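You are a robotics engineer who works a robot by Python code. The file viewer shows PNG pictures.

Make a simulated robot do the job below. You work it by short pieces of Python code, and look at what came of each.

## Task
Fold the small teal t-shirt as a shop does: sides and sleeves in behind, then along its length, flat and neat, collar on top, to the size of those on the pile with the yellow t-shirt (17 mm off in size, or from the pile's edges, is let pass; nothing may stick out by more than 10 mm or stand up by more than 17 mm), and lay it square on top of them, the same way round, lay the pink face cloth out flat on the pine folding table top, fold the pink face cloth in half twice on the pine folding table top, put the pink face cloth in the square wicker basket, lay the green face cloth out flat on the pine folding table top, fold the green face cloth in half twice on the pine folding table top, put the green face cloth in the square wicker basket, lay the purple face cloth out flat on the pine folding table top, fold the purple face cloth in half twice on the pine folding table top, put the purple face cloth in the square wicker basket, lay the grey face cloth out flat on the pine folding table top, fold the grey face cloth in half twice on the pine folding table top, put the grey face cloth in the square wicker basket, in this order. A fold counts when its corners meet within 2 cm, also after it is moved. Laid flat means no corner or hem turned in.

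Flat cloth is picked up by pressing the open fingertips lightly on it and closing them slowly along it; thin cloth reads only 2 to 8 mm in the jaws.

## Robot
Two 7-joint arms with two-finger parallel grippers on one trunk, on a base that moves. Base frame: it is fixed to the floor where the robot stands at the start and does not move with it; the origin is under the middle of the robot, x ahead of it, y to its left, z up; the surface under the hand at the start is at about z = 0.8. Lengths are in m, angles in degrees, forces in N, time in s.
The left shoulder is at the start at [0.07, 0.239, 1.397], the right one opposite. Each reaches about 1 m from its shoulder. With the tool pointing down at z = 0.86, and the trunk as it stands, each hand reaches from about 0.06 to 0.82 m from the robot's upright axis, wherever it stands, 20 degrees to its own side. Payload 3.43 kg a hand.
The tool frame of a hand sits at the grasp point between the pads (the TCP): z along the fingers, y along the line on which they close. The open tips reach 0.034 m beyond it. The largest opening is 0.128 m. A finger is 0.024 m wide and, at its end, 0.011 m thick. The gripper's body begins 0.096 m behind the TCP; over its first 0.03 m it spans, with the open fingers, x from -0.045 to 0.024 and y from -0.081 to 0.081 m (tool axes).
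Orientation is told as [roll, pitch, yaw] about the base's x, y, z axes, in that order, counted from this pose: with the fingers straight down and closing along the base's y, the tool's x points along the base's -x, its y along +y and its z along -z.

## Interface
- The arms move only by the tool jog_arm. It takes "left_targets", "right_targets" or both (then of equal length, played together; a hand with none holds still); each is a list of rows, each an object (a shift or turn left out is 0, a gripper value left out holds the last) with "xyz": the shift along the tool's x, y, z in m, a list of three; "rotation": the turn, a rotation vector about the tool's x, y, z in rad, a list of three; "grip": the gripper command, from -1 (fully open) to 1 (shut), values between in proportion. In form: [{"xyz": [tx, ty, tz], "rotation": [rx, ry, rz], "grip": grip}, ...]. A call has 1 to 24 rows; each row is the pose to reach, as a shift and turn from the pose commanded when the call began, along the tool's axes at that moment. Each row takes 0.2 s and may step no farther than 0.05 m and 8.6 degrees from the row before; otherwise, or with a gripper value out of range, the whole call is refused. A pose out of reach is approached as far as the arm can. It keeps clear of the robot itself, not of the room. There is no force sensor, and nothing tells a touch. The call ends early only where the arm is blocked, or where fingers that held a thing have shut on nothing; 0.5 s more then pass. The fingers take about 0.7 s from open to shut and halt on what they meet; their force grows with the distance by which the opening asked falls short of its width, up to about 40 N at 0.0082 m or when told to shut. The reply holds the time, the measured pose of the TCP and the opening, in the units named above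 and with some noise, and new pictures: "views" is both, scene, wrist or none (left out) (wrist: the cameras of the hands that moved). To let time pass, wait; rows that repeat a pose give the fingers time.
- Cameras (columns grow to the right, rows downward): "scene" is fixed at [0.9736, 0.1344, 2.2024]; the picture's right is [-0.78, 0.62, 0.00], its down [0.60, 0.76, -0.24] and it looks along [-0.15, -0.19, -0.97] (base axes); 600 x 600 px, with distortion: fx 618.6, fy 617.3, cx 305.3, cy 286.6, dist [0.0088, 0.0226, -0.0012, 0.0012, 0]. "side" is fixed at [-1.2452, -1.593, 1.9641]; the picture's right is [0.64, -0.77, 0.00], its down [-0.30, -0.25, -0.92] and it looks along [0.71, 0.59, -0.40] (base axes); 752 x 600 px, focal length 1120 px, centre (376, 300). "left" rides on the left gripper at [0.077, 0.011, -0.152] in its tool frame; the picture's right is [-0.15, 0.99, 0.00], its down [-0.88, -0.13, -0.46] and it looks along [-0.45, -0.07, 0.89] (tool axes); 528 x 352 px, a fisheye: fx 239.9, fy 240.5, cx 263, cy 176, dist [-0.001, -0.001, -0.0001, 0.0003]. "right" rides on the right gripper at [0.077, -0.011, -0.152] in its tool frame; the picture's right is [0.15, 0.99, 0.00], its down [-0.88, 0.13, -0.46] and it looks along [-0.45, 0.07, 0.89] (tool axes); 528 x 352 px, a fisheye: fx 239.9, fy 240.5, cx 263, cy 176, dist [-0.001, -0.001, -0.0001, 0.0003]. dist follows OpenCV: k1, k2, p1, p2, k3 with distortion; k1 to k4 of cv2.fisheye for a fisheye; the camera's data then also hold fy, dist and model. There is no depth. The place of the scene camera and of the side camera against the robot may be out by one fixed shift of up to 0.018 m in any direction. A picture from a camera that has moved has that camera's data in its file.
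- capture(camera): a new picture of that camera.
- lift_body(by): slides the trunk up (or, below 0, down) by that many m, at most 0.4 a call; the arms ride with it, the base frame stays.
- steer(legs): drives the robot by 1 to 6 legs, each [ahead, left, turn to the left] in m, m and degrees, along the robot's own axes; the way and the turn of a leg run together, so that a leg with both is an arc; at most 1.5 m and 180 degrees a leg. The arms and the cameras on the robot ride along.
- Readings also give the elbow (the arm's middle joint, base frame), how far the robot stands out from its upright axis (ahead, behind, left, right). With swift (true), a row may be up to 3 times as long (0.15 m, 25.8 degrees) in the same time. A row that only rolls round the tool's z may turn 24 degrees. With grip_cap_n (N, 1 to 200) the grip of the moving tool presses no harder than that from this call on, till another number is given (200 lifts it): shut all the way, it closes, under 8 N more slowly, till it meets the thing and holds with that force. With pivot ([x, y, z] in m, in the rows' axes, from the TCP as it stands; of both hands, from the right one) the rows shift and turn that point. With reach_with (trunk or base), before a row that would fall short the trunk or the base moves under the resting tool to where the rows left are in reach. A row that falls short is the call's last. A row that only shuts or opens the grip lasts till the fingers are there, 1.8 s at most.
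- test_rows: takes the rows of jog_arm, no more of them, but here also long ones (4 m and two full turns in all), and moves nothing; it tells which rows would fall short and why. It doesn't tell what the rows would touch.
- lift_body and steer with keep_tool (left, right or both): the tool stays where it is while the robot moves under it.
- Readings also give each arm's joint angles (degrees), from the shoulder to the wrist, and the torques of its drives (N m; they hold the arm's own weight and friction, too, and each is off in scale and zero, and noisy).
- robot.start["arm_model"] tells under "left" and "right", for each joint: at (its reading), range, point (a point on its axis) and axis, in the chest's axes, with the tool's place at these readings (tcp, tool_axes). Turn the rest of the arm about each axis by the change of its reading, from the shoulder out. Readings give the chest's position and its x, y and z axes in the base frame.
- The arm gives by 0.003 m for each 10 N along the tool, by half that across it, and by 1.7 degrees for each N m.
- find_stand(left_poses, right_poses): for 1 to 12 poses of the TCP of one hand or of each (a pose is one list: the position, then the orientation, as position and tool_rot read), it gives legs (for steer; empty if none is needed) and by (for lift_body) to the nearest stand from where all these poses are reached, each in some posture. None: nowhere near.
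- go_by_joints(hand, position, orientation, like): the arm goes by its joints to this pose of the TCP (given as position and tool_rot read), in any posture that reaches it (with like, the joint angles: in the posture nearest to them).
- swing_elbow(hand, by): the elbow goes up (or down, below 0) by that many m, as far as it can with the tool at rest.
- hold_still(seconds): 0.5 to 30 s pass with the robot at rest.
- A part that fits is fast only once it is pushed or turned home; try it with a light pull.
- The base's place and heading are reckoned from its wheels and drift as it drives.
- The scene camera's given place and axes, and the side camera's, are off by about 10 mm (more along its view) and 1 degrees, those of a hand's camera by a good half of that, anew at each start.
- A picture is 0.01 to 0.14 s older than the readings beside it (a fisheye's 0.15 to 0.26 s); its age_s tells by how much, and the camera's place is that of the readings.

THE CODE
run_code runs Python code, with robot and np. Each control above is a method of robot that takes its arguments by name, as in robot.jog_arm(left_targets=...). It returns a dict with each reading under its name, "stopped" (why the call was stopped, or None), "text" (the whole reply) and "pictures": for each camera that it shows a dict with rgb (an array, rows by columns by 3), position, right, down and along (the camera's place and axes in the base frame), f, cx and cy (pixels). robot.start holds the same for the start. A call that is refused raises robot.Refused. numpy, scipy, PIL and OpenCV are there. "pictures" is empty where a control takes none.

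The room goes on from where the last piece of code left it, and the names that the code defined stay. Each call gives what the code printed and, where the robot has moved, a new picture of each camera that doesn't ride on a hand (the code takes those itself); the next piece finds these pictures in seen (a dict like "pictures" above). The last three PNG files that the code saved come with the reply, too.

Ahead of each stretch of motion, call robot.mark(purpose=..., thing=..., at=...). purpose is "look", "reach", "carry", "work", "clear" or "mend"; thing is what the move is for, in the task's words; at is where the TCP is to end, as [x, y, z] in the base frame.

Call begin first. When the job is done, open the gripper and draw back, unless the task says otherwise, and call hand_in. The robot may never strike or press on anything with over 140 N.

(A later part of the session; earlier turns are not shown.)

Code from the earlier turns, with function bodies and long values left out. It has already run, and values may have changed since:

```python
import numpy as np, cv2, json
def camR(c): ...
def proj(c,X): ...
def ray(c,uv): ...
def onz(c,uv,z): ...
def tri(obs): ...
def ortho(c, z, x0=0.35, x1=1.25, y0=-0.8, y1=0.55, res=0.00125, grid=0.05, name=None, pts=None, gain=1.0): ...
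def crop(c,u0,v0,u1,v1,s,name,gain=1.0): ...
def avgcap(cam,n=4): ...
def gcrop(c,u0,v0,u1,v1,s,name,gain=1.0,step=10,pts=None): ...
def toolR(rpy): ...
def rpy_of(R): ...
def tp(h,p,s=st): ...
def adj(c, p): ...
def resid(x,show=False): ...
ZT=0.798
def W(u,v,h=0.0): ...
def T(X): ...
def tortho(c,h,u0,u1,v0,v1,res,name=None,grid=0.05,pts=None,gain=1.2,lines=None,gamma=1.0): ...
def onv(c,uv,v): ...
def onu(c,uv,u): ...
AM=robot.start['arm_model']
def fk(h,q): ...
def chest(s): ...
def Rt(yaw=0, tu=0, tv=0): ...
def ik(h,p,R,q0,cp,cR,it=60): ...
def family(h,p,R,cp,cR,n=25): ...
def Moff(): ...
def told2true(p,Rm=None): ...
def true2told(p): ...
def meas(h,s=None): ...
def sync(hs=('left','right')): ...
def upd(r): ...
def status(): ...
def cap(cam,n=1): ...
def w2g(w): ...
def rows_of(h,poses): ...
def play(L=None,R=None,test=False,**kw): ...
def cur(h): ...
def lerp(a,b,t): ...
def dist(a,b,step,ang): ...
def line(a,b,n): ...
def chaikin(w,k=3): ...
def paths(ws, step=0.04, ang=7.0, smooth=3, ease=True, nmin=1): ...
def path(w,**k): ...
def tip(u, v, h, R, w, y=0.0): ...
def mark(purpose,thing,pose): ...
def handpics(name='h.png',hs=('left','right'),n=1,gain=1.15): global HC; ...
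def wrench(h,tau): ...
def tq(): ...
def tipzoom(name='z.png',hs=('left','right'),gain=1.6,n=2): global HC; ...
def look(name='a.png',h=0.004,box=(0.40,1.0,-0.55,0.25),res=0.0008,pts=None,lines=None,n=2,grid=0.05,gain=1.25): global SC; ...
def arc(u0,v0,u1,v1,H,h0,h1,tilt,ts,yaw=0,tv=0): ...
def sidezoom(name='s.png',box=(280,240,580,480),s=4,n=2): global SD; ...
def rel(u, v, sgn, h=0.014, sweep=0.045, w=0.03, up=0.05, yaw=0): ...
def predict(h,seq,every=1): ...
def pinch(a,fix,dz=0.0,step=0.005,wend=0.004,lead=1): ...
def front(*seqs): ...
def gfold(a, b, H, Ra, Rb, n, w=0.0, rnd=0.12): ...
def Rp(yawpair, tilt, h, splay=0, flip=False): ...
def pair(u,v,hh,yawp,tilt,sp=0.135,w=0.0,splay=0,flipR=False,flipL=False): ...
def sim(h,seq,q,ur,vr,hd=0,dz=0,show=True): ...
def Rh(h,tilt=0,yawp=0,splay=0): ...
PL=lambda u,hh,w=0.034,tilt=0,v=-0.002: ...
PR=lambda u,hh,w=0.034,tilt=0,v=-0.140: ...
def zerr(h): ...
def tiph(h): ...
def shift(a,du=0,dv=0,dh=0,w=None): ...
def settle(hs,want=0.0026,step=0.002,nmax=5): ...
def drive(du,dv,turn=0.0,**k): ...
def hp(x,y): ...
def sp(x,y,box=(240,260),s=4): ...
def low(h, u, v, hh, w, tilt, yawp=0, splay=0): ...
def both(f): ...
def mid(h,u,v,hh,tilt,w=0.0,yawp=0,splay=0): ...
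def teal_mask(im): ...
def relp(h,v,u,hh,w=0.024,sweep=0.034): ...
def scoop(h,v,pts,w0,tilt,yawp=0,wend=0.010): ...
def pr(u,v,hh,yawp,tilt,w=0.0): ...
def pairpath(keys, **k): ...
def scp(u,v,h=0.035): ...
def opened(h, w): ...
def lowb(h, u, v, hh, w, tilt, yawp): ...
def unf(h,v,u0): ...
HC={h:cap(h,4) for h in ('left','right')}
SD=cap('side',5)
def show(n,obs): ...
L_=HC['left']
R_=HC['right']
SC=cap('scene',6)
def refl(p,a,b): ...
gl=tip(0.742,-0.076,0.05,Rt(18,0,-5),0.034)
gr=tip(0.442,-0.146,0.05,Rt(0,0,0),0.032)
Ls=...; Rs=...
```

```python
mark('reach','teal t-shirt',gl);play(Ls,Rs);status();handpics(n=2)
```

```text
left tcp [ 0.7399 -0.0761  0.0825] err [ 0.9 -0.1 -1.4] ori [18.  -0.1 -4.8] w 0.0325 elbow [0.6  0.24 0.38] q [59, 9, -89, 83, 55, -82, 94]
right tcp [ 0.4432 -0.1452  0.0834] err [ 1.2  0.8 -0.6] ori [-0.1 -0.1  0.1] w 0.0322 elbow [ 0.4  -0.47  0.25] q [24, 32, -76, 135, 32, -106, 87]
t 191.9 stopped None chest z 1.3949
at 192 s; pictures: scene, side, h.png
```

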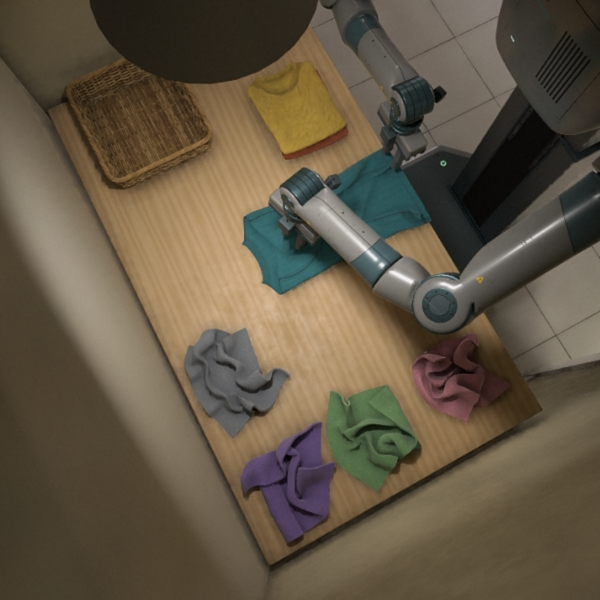

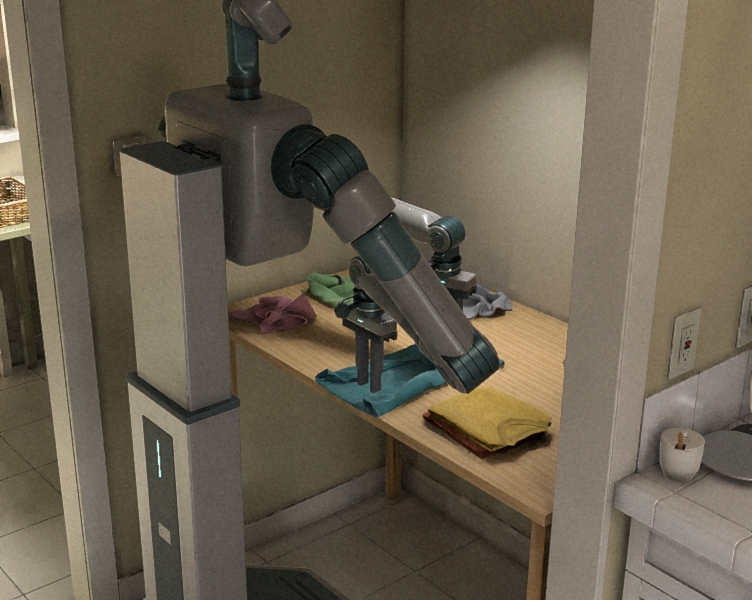

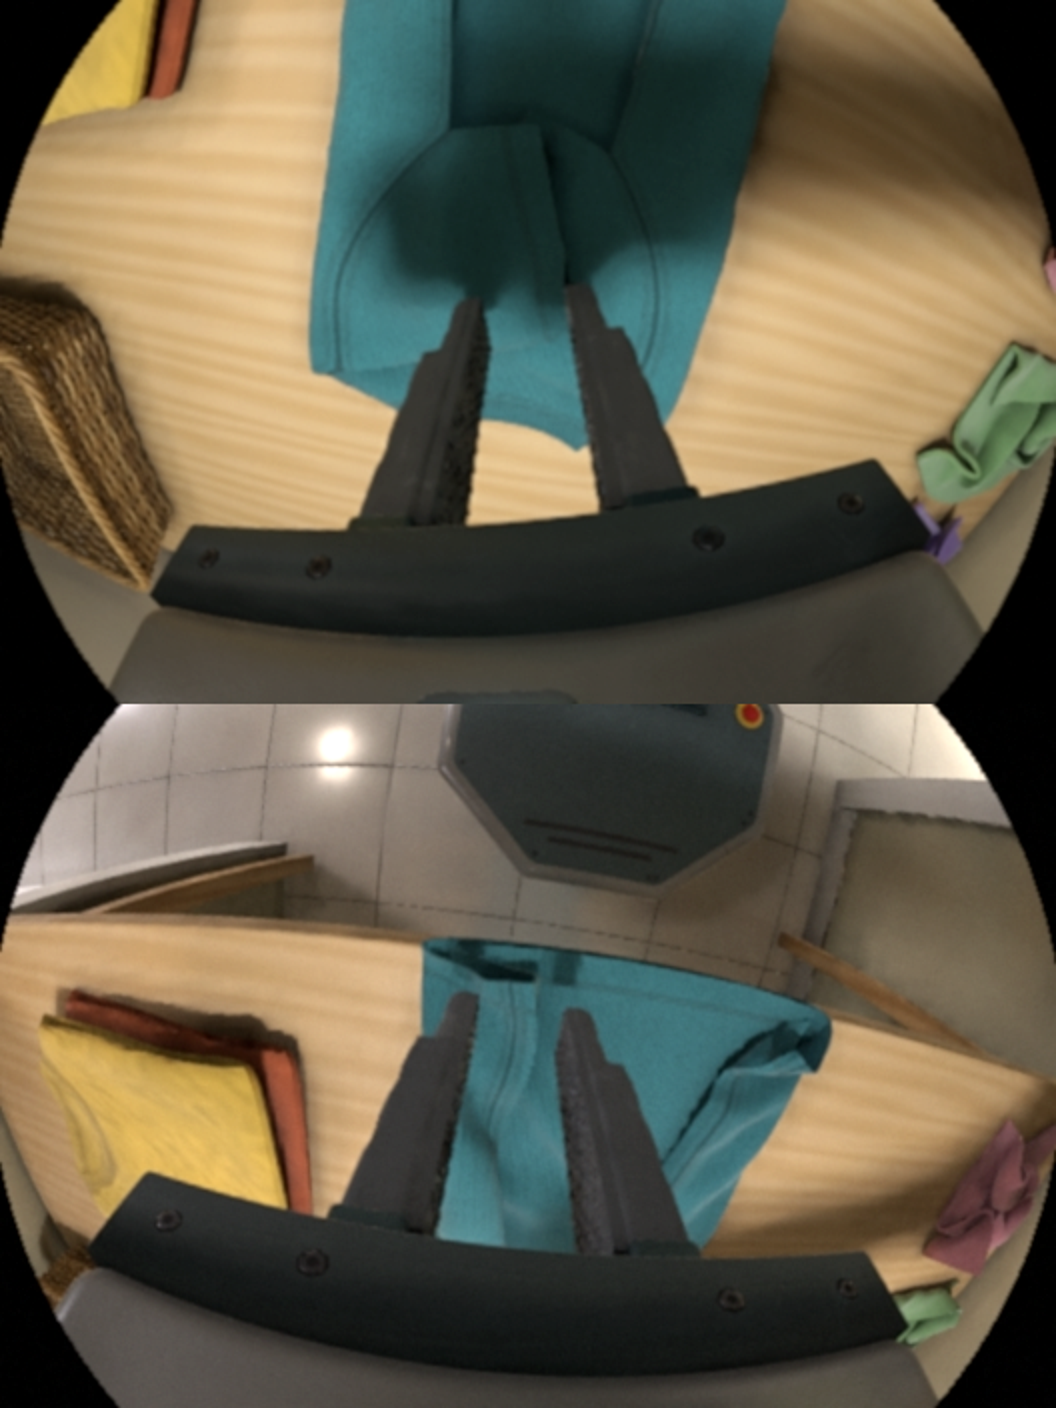

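```python
L2=HC['left'];R2=HC['right']
show('R corner',[(R2,hp(537,983)),(SD,(363,399))])
show('cuff under',[(L2,hp(540,123)),(SD,(427,363))])
show('cuff under sc',[(L2,hp(540,123)),(SC,scp(0.668,-0.087,0.01))])
show('cuff top sc',[(L2,hp(562,337)),(SC,scp(0.768,-0.056,0.01))])
show('left corner',[(R2,hp(815,1072)),(L_,(313,150))])
for px in [(566,290),(555,200),(562,337),(318,372)]: print(px,[T(onz(L2,hp(*px),ZT+h)[0])[:2].round(3).tolist() for h in (0.006,0.012,0.02)])
for px in [(537,983),(532,1040),(424,945)]: print(px,[T(onz(R2,hp(*px),ZT+h)[0])[:2].round(3).tolist() for h in (0.006,0.012,0.02)])
```

```text
R corner [ 0.4334 -0.1383  0.0194] [0.0003 0.0003]
cuff under [ 0.67   -0.0839  0.0113] [0.0008 0.0008]
cuff under sc [ 0.6692 -0.084   0.0192] [0.0007 0.0007]
cuff top sc [ 0.7687 -0.0545  0.0157] [0. 0.]
left corner [0.4426 0.0038 0.0422] [0.0032 0.0032]
(566, 290) [[0.747, -0.056], [0.745, -0.057], [0.741, -0.058]]
(555, 200) [[0.704, -0.07], [0.702, -0.071], [0.7, -0.071]]
(562, 337) [[0.774, -0.053], [0.771, -0.054], [0.766, -0.055]]
(318, 372) [[0.822, -0.189], [0.817, -0.186], [0.811, -0.182]]
(537, 983) [[0.438, -0.137], [0.436, -0.138], [0.433, -0.139]]
(532, 1040) [[0.468, -0.135], [0.465, -0.136], [0.461, -0.136]]
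(424, 945) [[0.427, -0.193], [0.425, -0.192], [0.423, -0.19]]
at 192 s; pictures: none, as the robot has not moved
```

```python
gl=tip(0.740,-0.073,0.0092,Rt(18,0,0),0.034);gr=tip(0.446,-0.146,0.0078,Rt(0,0,0),0.032)
Ls=line(cur('left'),shift(gl,dh=0.008),2)+[gl];Rs=line(cur('right'),shift(gr,dh=0.008),2)+[gr]
Ls+=pinch(gl,+1);Rs+=pinch(gr,+1)
mark('reach','teal t-shirt',gl);play(Ls,Rs);status();print(tiph('left'),tiph('right'),zerr('left'),zerr('right'));handpics(n=2)
```

```text
left tcp [ 0.7365 -0.0588  0.0425] err [ 1.1 -0.1 -0.7] ori [18.  -0.   0.1] w 0.0035 elbow [0.59 0.24 0.36] q [56, 9, -88, 76, 58, -79, 88]
right tcp [ 0.4464 -0.1318  0.0417] err [ 0.4  0.2 -0.1] ori [-0.  -0.  -0.1] w 0.0026 elbow [ 0.4  -0.46  0.24] q [23, 30, -78, 128, 28, -101, 85]
t 194.7 stopped None chest z 1.3955
0.00850005178494817 0.007700051784948148 -0.0007000000000000339 -0.00010000000000010001
at 195 s; pictures: scene, side, h.png
```

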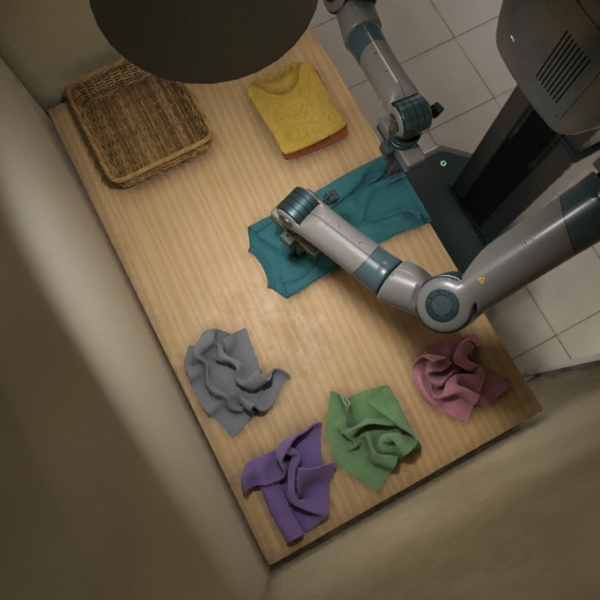

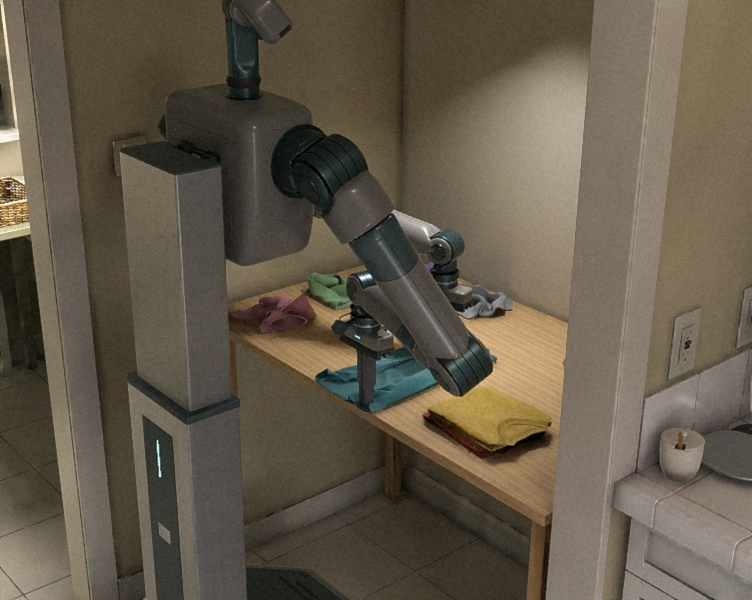

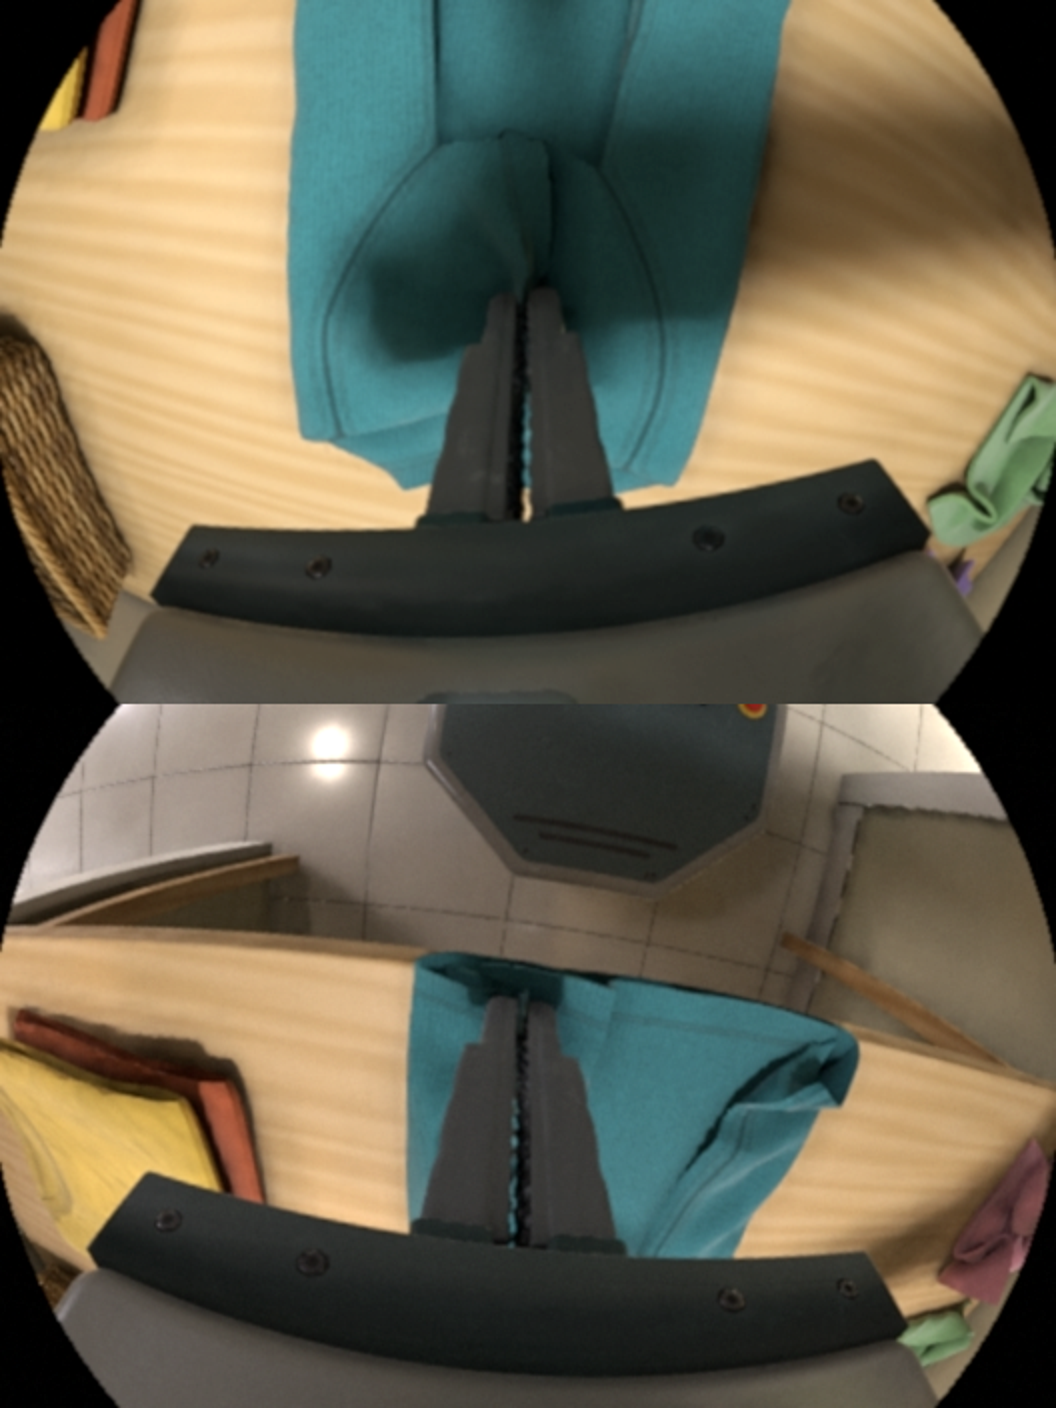

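```python
look('a.png',0.006,box=(0.38,0.92,-0.28,0.16),res=0.0006,n=4,gain=1.5)
tortho(HC['left'],0.008,0.60,0.88,-0.22,0.08,0.0004,'l.png',grid=0.02,gain=1.6)
tortho(HC['right'],0.006,0.40,0.62,-0.22,0.08,0.0004,'r.png',grid=0.02,gain=1.5)
```

```text
at 195 s; pictures: a.png, l.png, r.png
```

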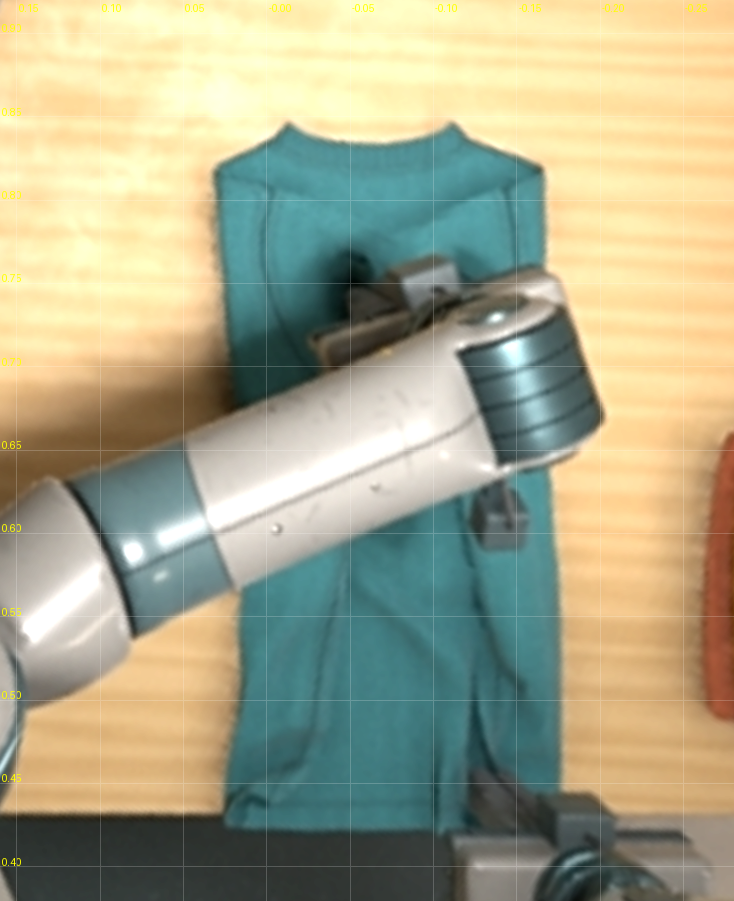

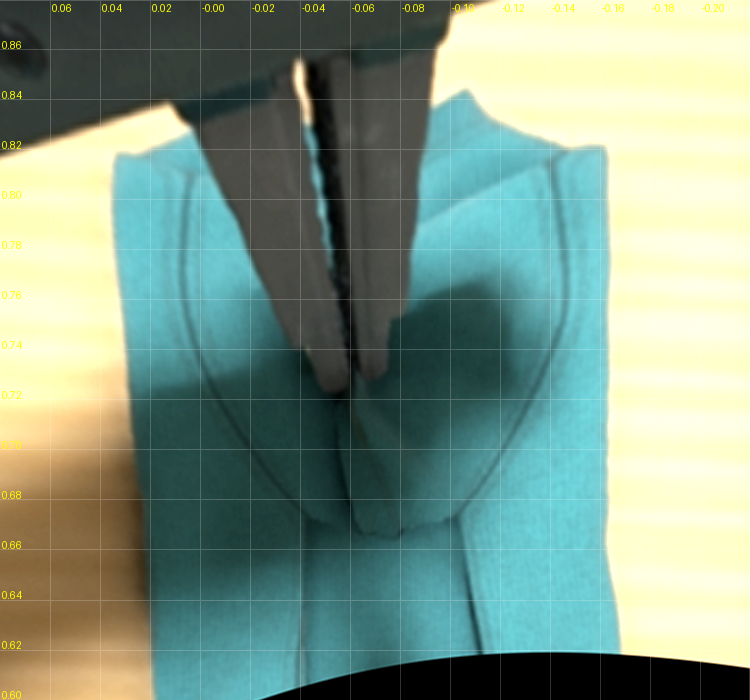

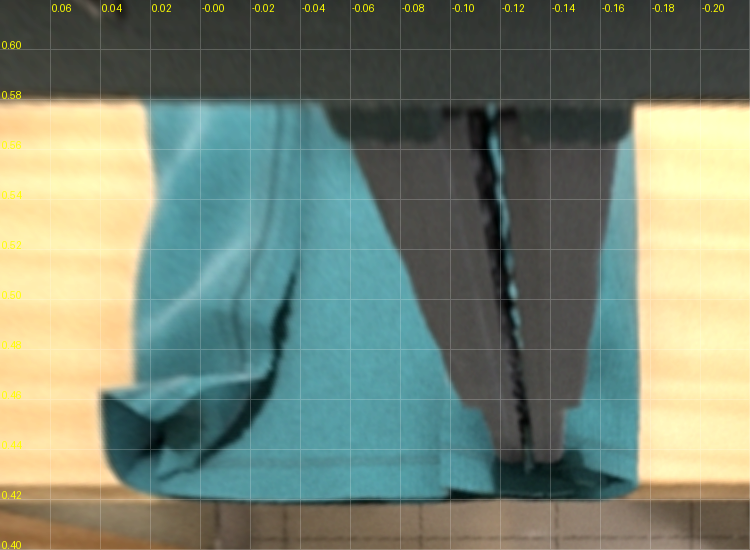

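```python
aL=tip(0.742,-0.092,0.090,Rt(20,-8,0),0.0);aR=tip(0.444,-0.160,0.062,Rt(0,-5,0),0.0)
Ls,Rs=paths([[cur('left'),tip(0.739,-0.068,0.045,Rt(19,-4,0),0.0),aL],[cur('right'),tip(0.445,-0.146,0.035,Rt(0,-3,0),0.0),aR]],step=0.018)
mark('work','teal t-shirt',aL);play(Ls,Rs);status();handpics(n=2)
look('a.png',0.006,box=(0.38,0.92,-0.28,0.16),res=0.0006,n=3,gain=1.5);sidezoom()
```

```text
left tcp [ 0.743  -0.0874  0.1226] err [ 1.  -0.1 -1.1] ori [20.1 -8.2  0.1] w 0.0035 elbow [0.61 0.26 0.39] q [60, 11, -83, 85, 63, -80, 92]
right tcp [ 0.4456 -0.1561  0.0959] err [1.6 0.9 0. ] ori [ 0.1 -4.9  0.1] w 0.0026 elbow [ 0.44 -0.47  0.27] q [30, 31, -82, 135, 36, -110, 93]
t 197.2 stopped None chest z 1.3951
at 199 s; pictures: scene, side, h.png, a.png, s.png
```

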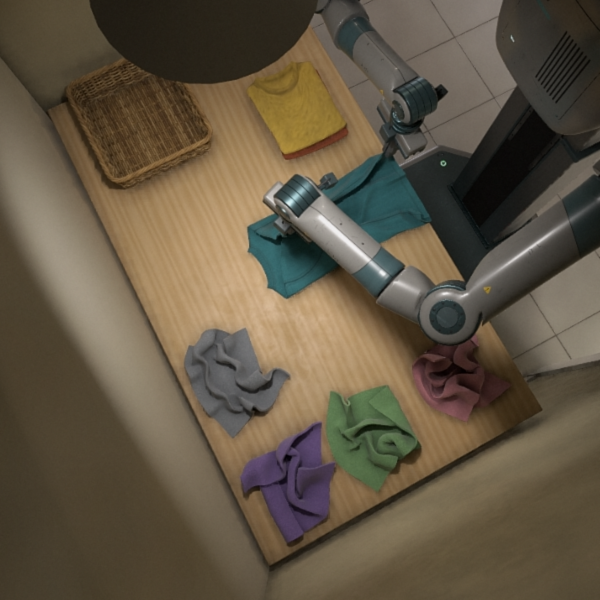

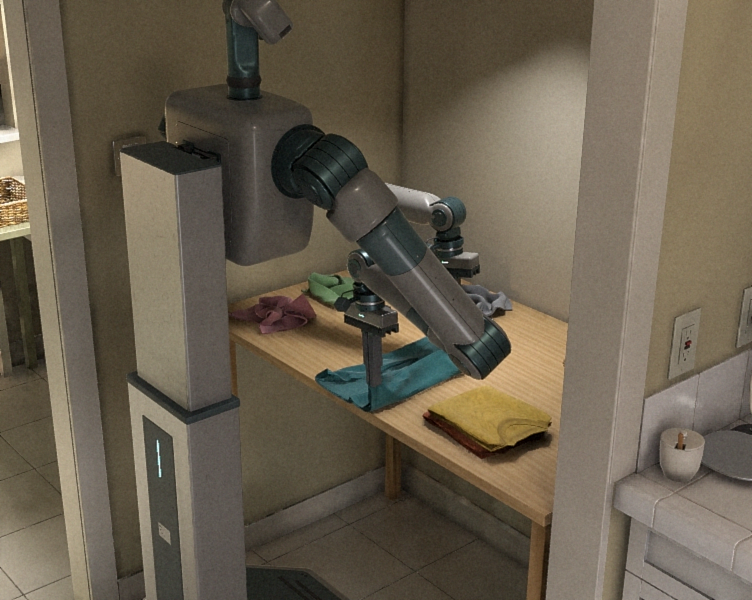

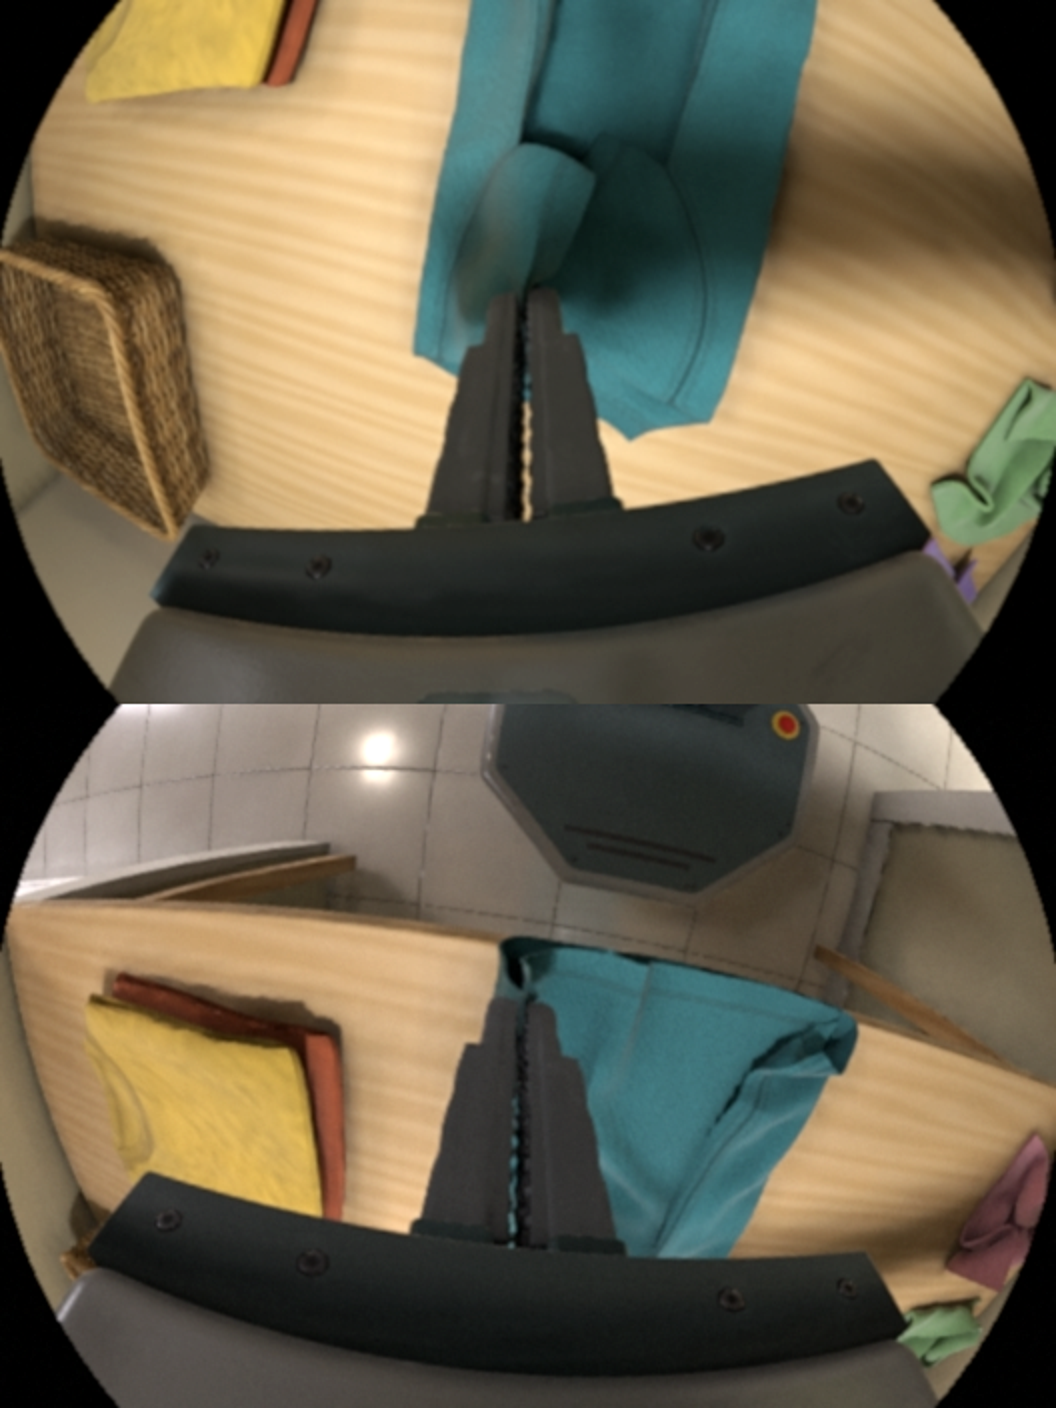

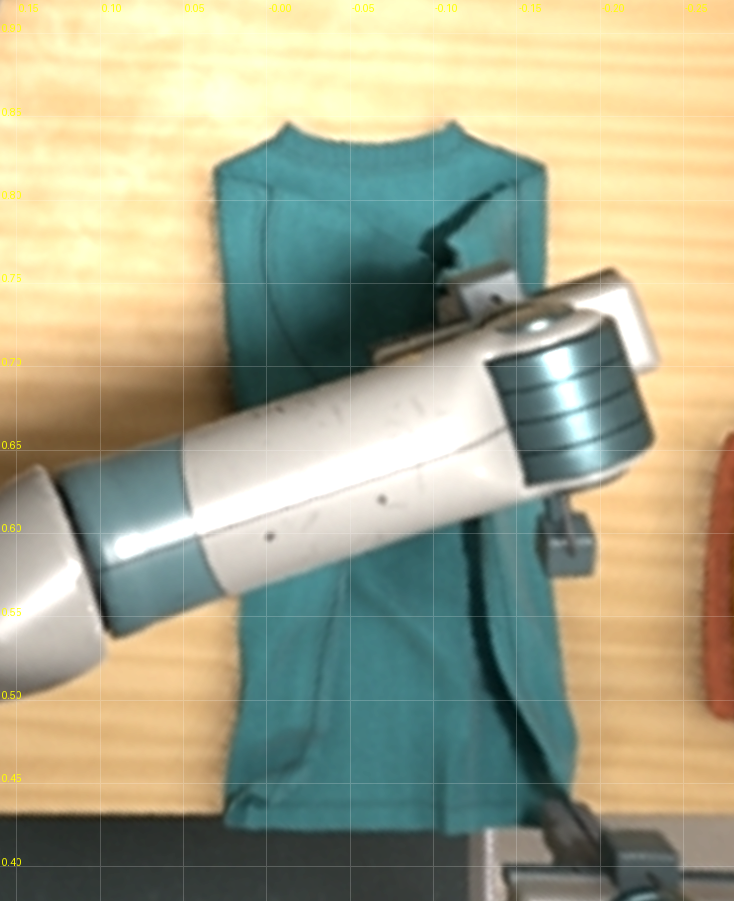

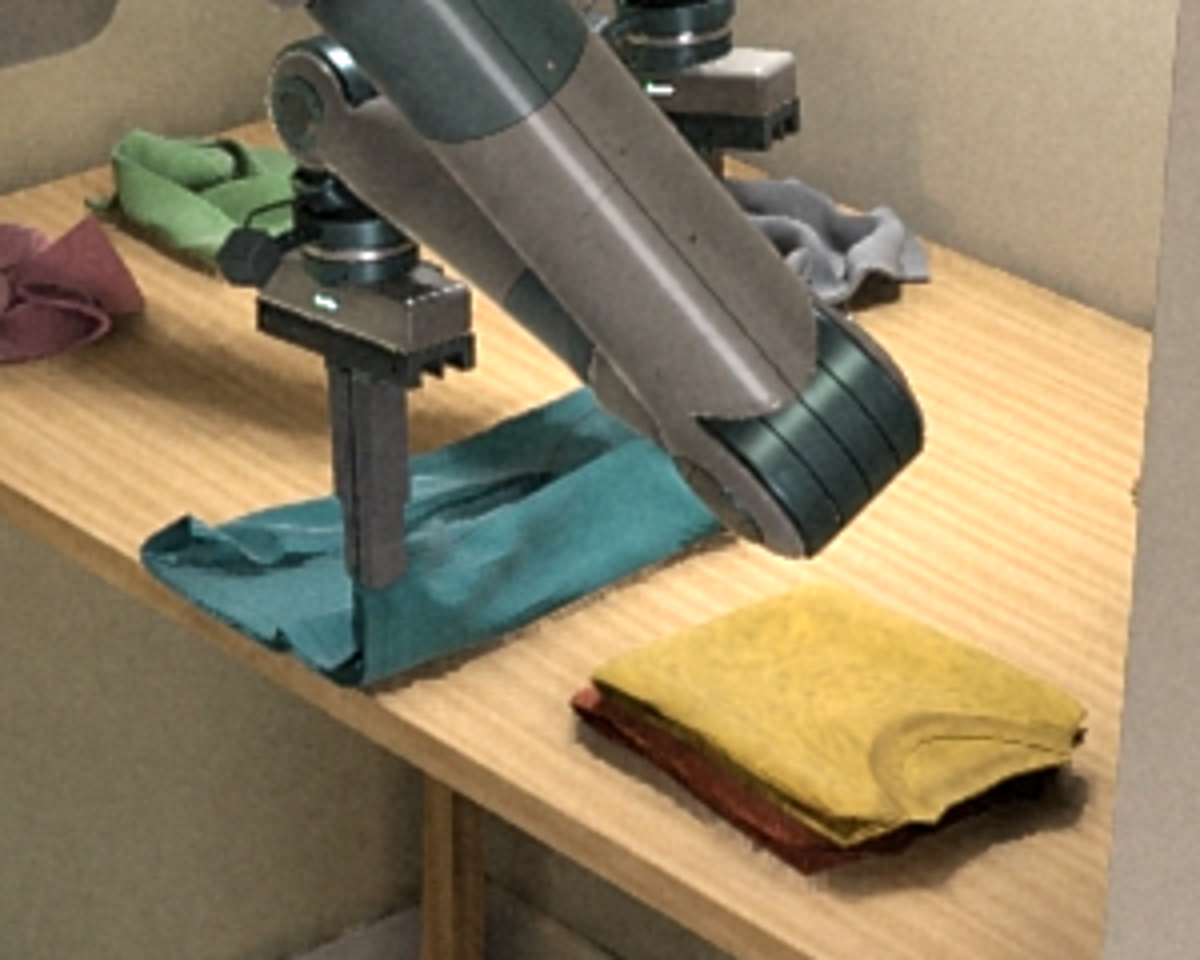

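```python
bL=tip(0.738,-0.080,0.094,Rt(22,-10,0),0.0);bR=tip(0.443,-0.203,0.046,Rt(0,15,0),0.0)
Ls,Rs=paths([[cur('left'),bL],[cur('right'),bR]],step=0.018,ang=7)
play(Ls,Rs);status();tipzoom()
look('a.png',0.006,box=(0.38,0.92,-0.28,0.16),res=0.0006,n=3,gain=1.5);sidezoom(box=(300,320,480,440),s=6)
```

```text
left tcp [ 0.7394 -0.0746  0.1263] err [ 1.4 -0.5 -1.2] ori [21.8 -9.7  0.2] w 0.0035 elbow [0.6  0.28 0.38] q [59, 14, -82, 87, 63, -80, 93]
right tcp [ 0.4443 -0.2115  0.0783] err [ 1.3  0.3 -0.5] ori [ 0.1 15.   0.1] w 0.0026 elbow [ 0.36 -0.6   0.34] q [24, 53, -76, 137, 37, -74, 79]
t 200.2 stopped None chest z 1.3951
at 200 s; pictures: scene, side, z.png, a.png, s.png
```

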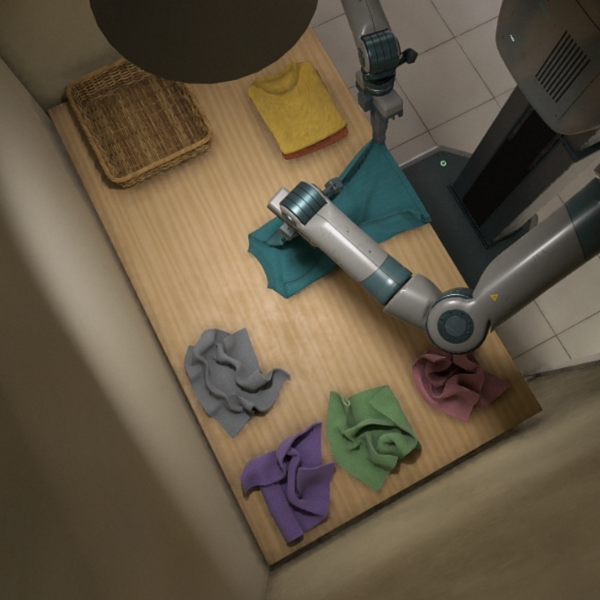

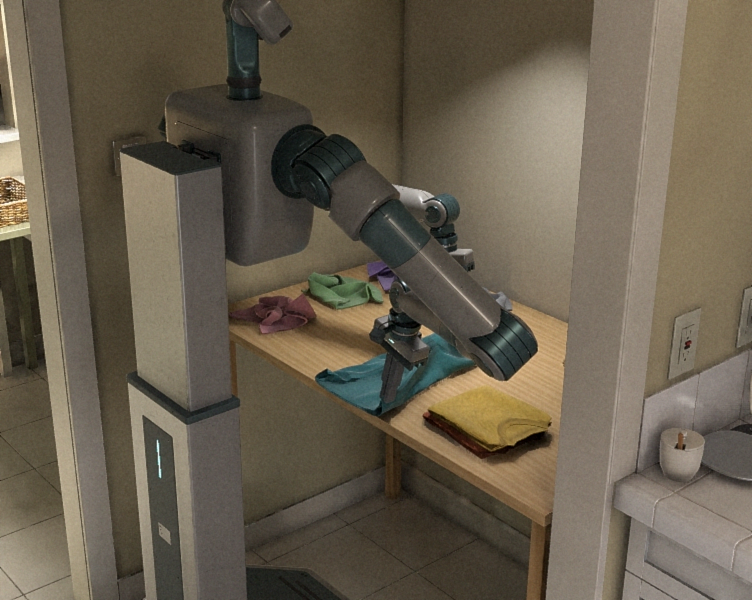

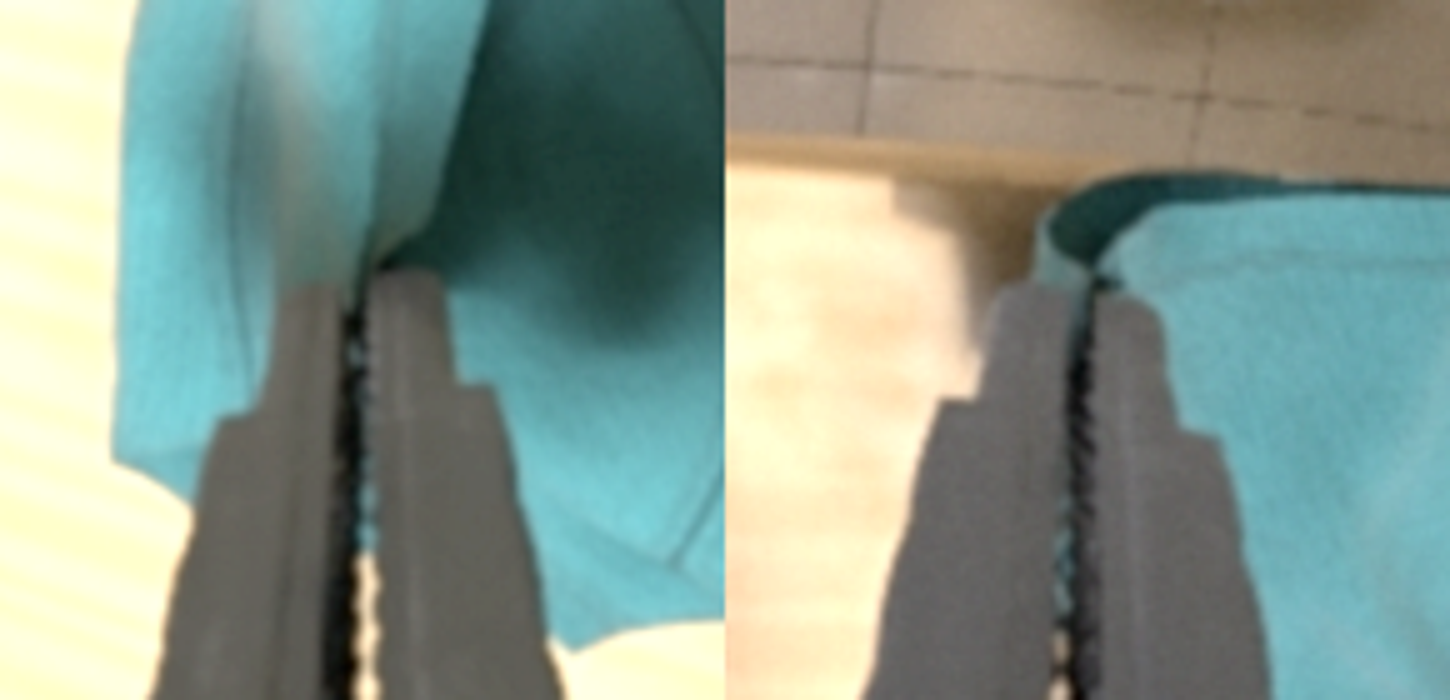

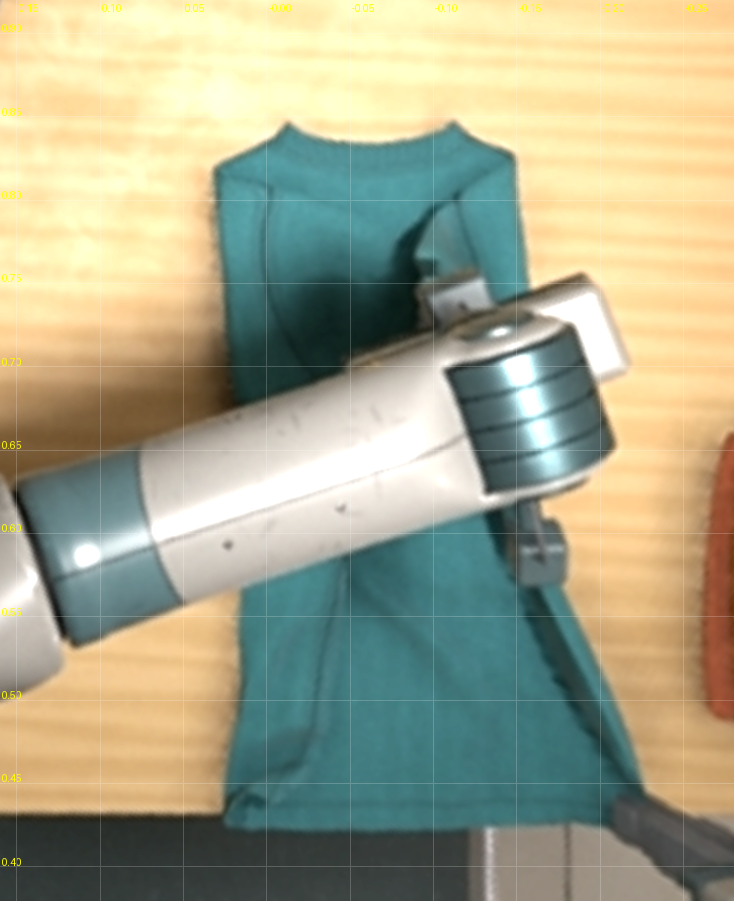

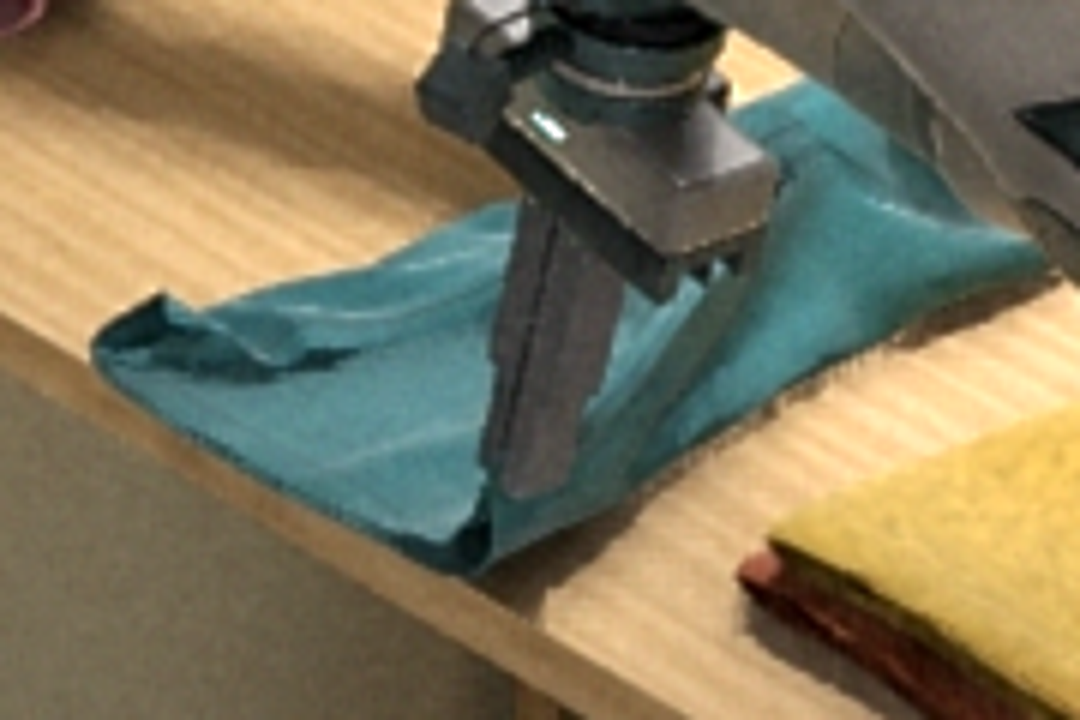

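```python
Lw=[cur('left'),tip(0.737,-0.076,0.094,Rt(23,-11,0),0),tip(0.735,-0.068,0.090,Rt(25,-13,0),0),tip(0.731,-0.042,0.055,Rt(29,-18,0),0),tip(0.727,-0.026,0.016,Rt(32,-22,0),0)]
Rw=[cur('right'),tip(0.443,-0.175,0.072,Rt(0,5,0),0),tip(0.443,-0.140,0.080,Rt(0,-5,0),0),tip(0.443,-0.110,0.048,Rt(0,-12,0),0),tip(0.443,-0.094,0.014,Rt(0,-16,0),0)]
Ls,Rs=paths([Lw,Rw],step=0.018,ang=6)
predict('left',Ls);predict('right',Rs);mark('work','teal t-shirt',Lw[-1])
play(Ls,Rs);status();handpics(n=2)
look('a.png',0.006,box=(0.38,0.92,-0.28,0.16),res=0.0006,n=3,gain=1.5)
```

```text
left elbow v range 0.28 0.35 h min 0.33 end [0.54 0.35 0.33] q [48, 24, -77, 86, 65, -63, 89] res 0.0002
right elbow v range -0.59 -0.35 h min 0.25 end [ 0.48 -0.35  0.25] q [35, 15, -93, 117, 37, -114, 100] res 0.0001
left tcp [ 0.7274 -0.0125  0.0465] err [ 0.4  0.8 -1. ] ori [ 31.9 -22.1  -0.1] w 0.0035 elbow [0.54 0.35 0.33] q [48, 24, -77, 88, 64, -63, 89]
right tcp [ 0.4437 -0.0833  0.0467] err [0.7 1.3 0. ] ori [  0.1 -16.   -0.1] w 0.0026 elbow [ 0.55 -0.34  0.3 ] q [47, 13, -107, 118, 47, -104, 113]
t 203.9 stopped None chest z 1.3951
at 204 s; pictures: scene, side, h.png, a.png
```

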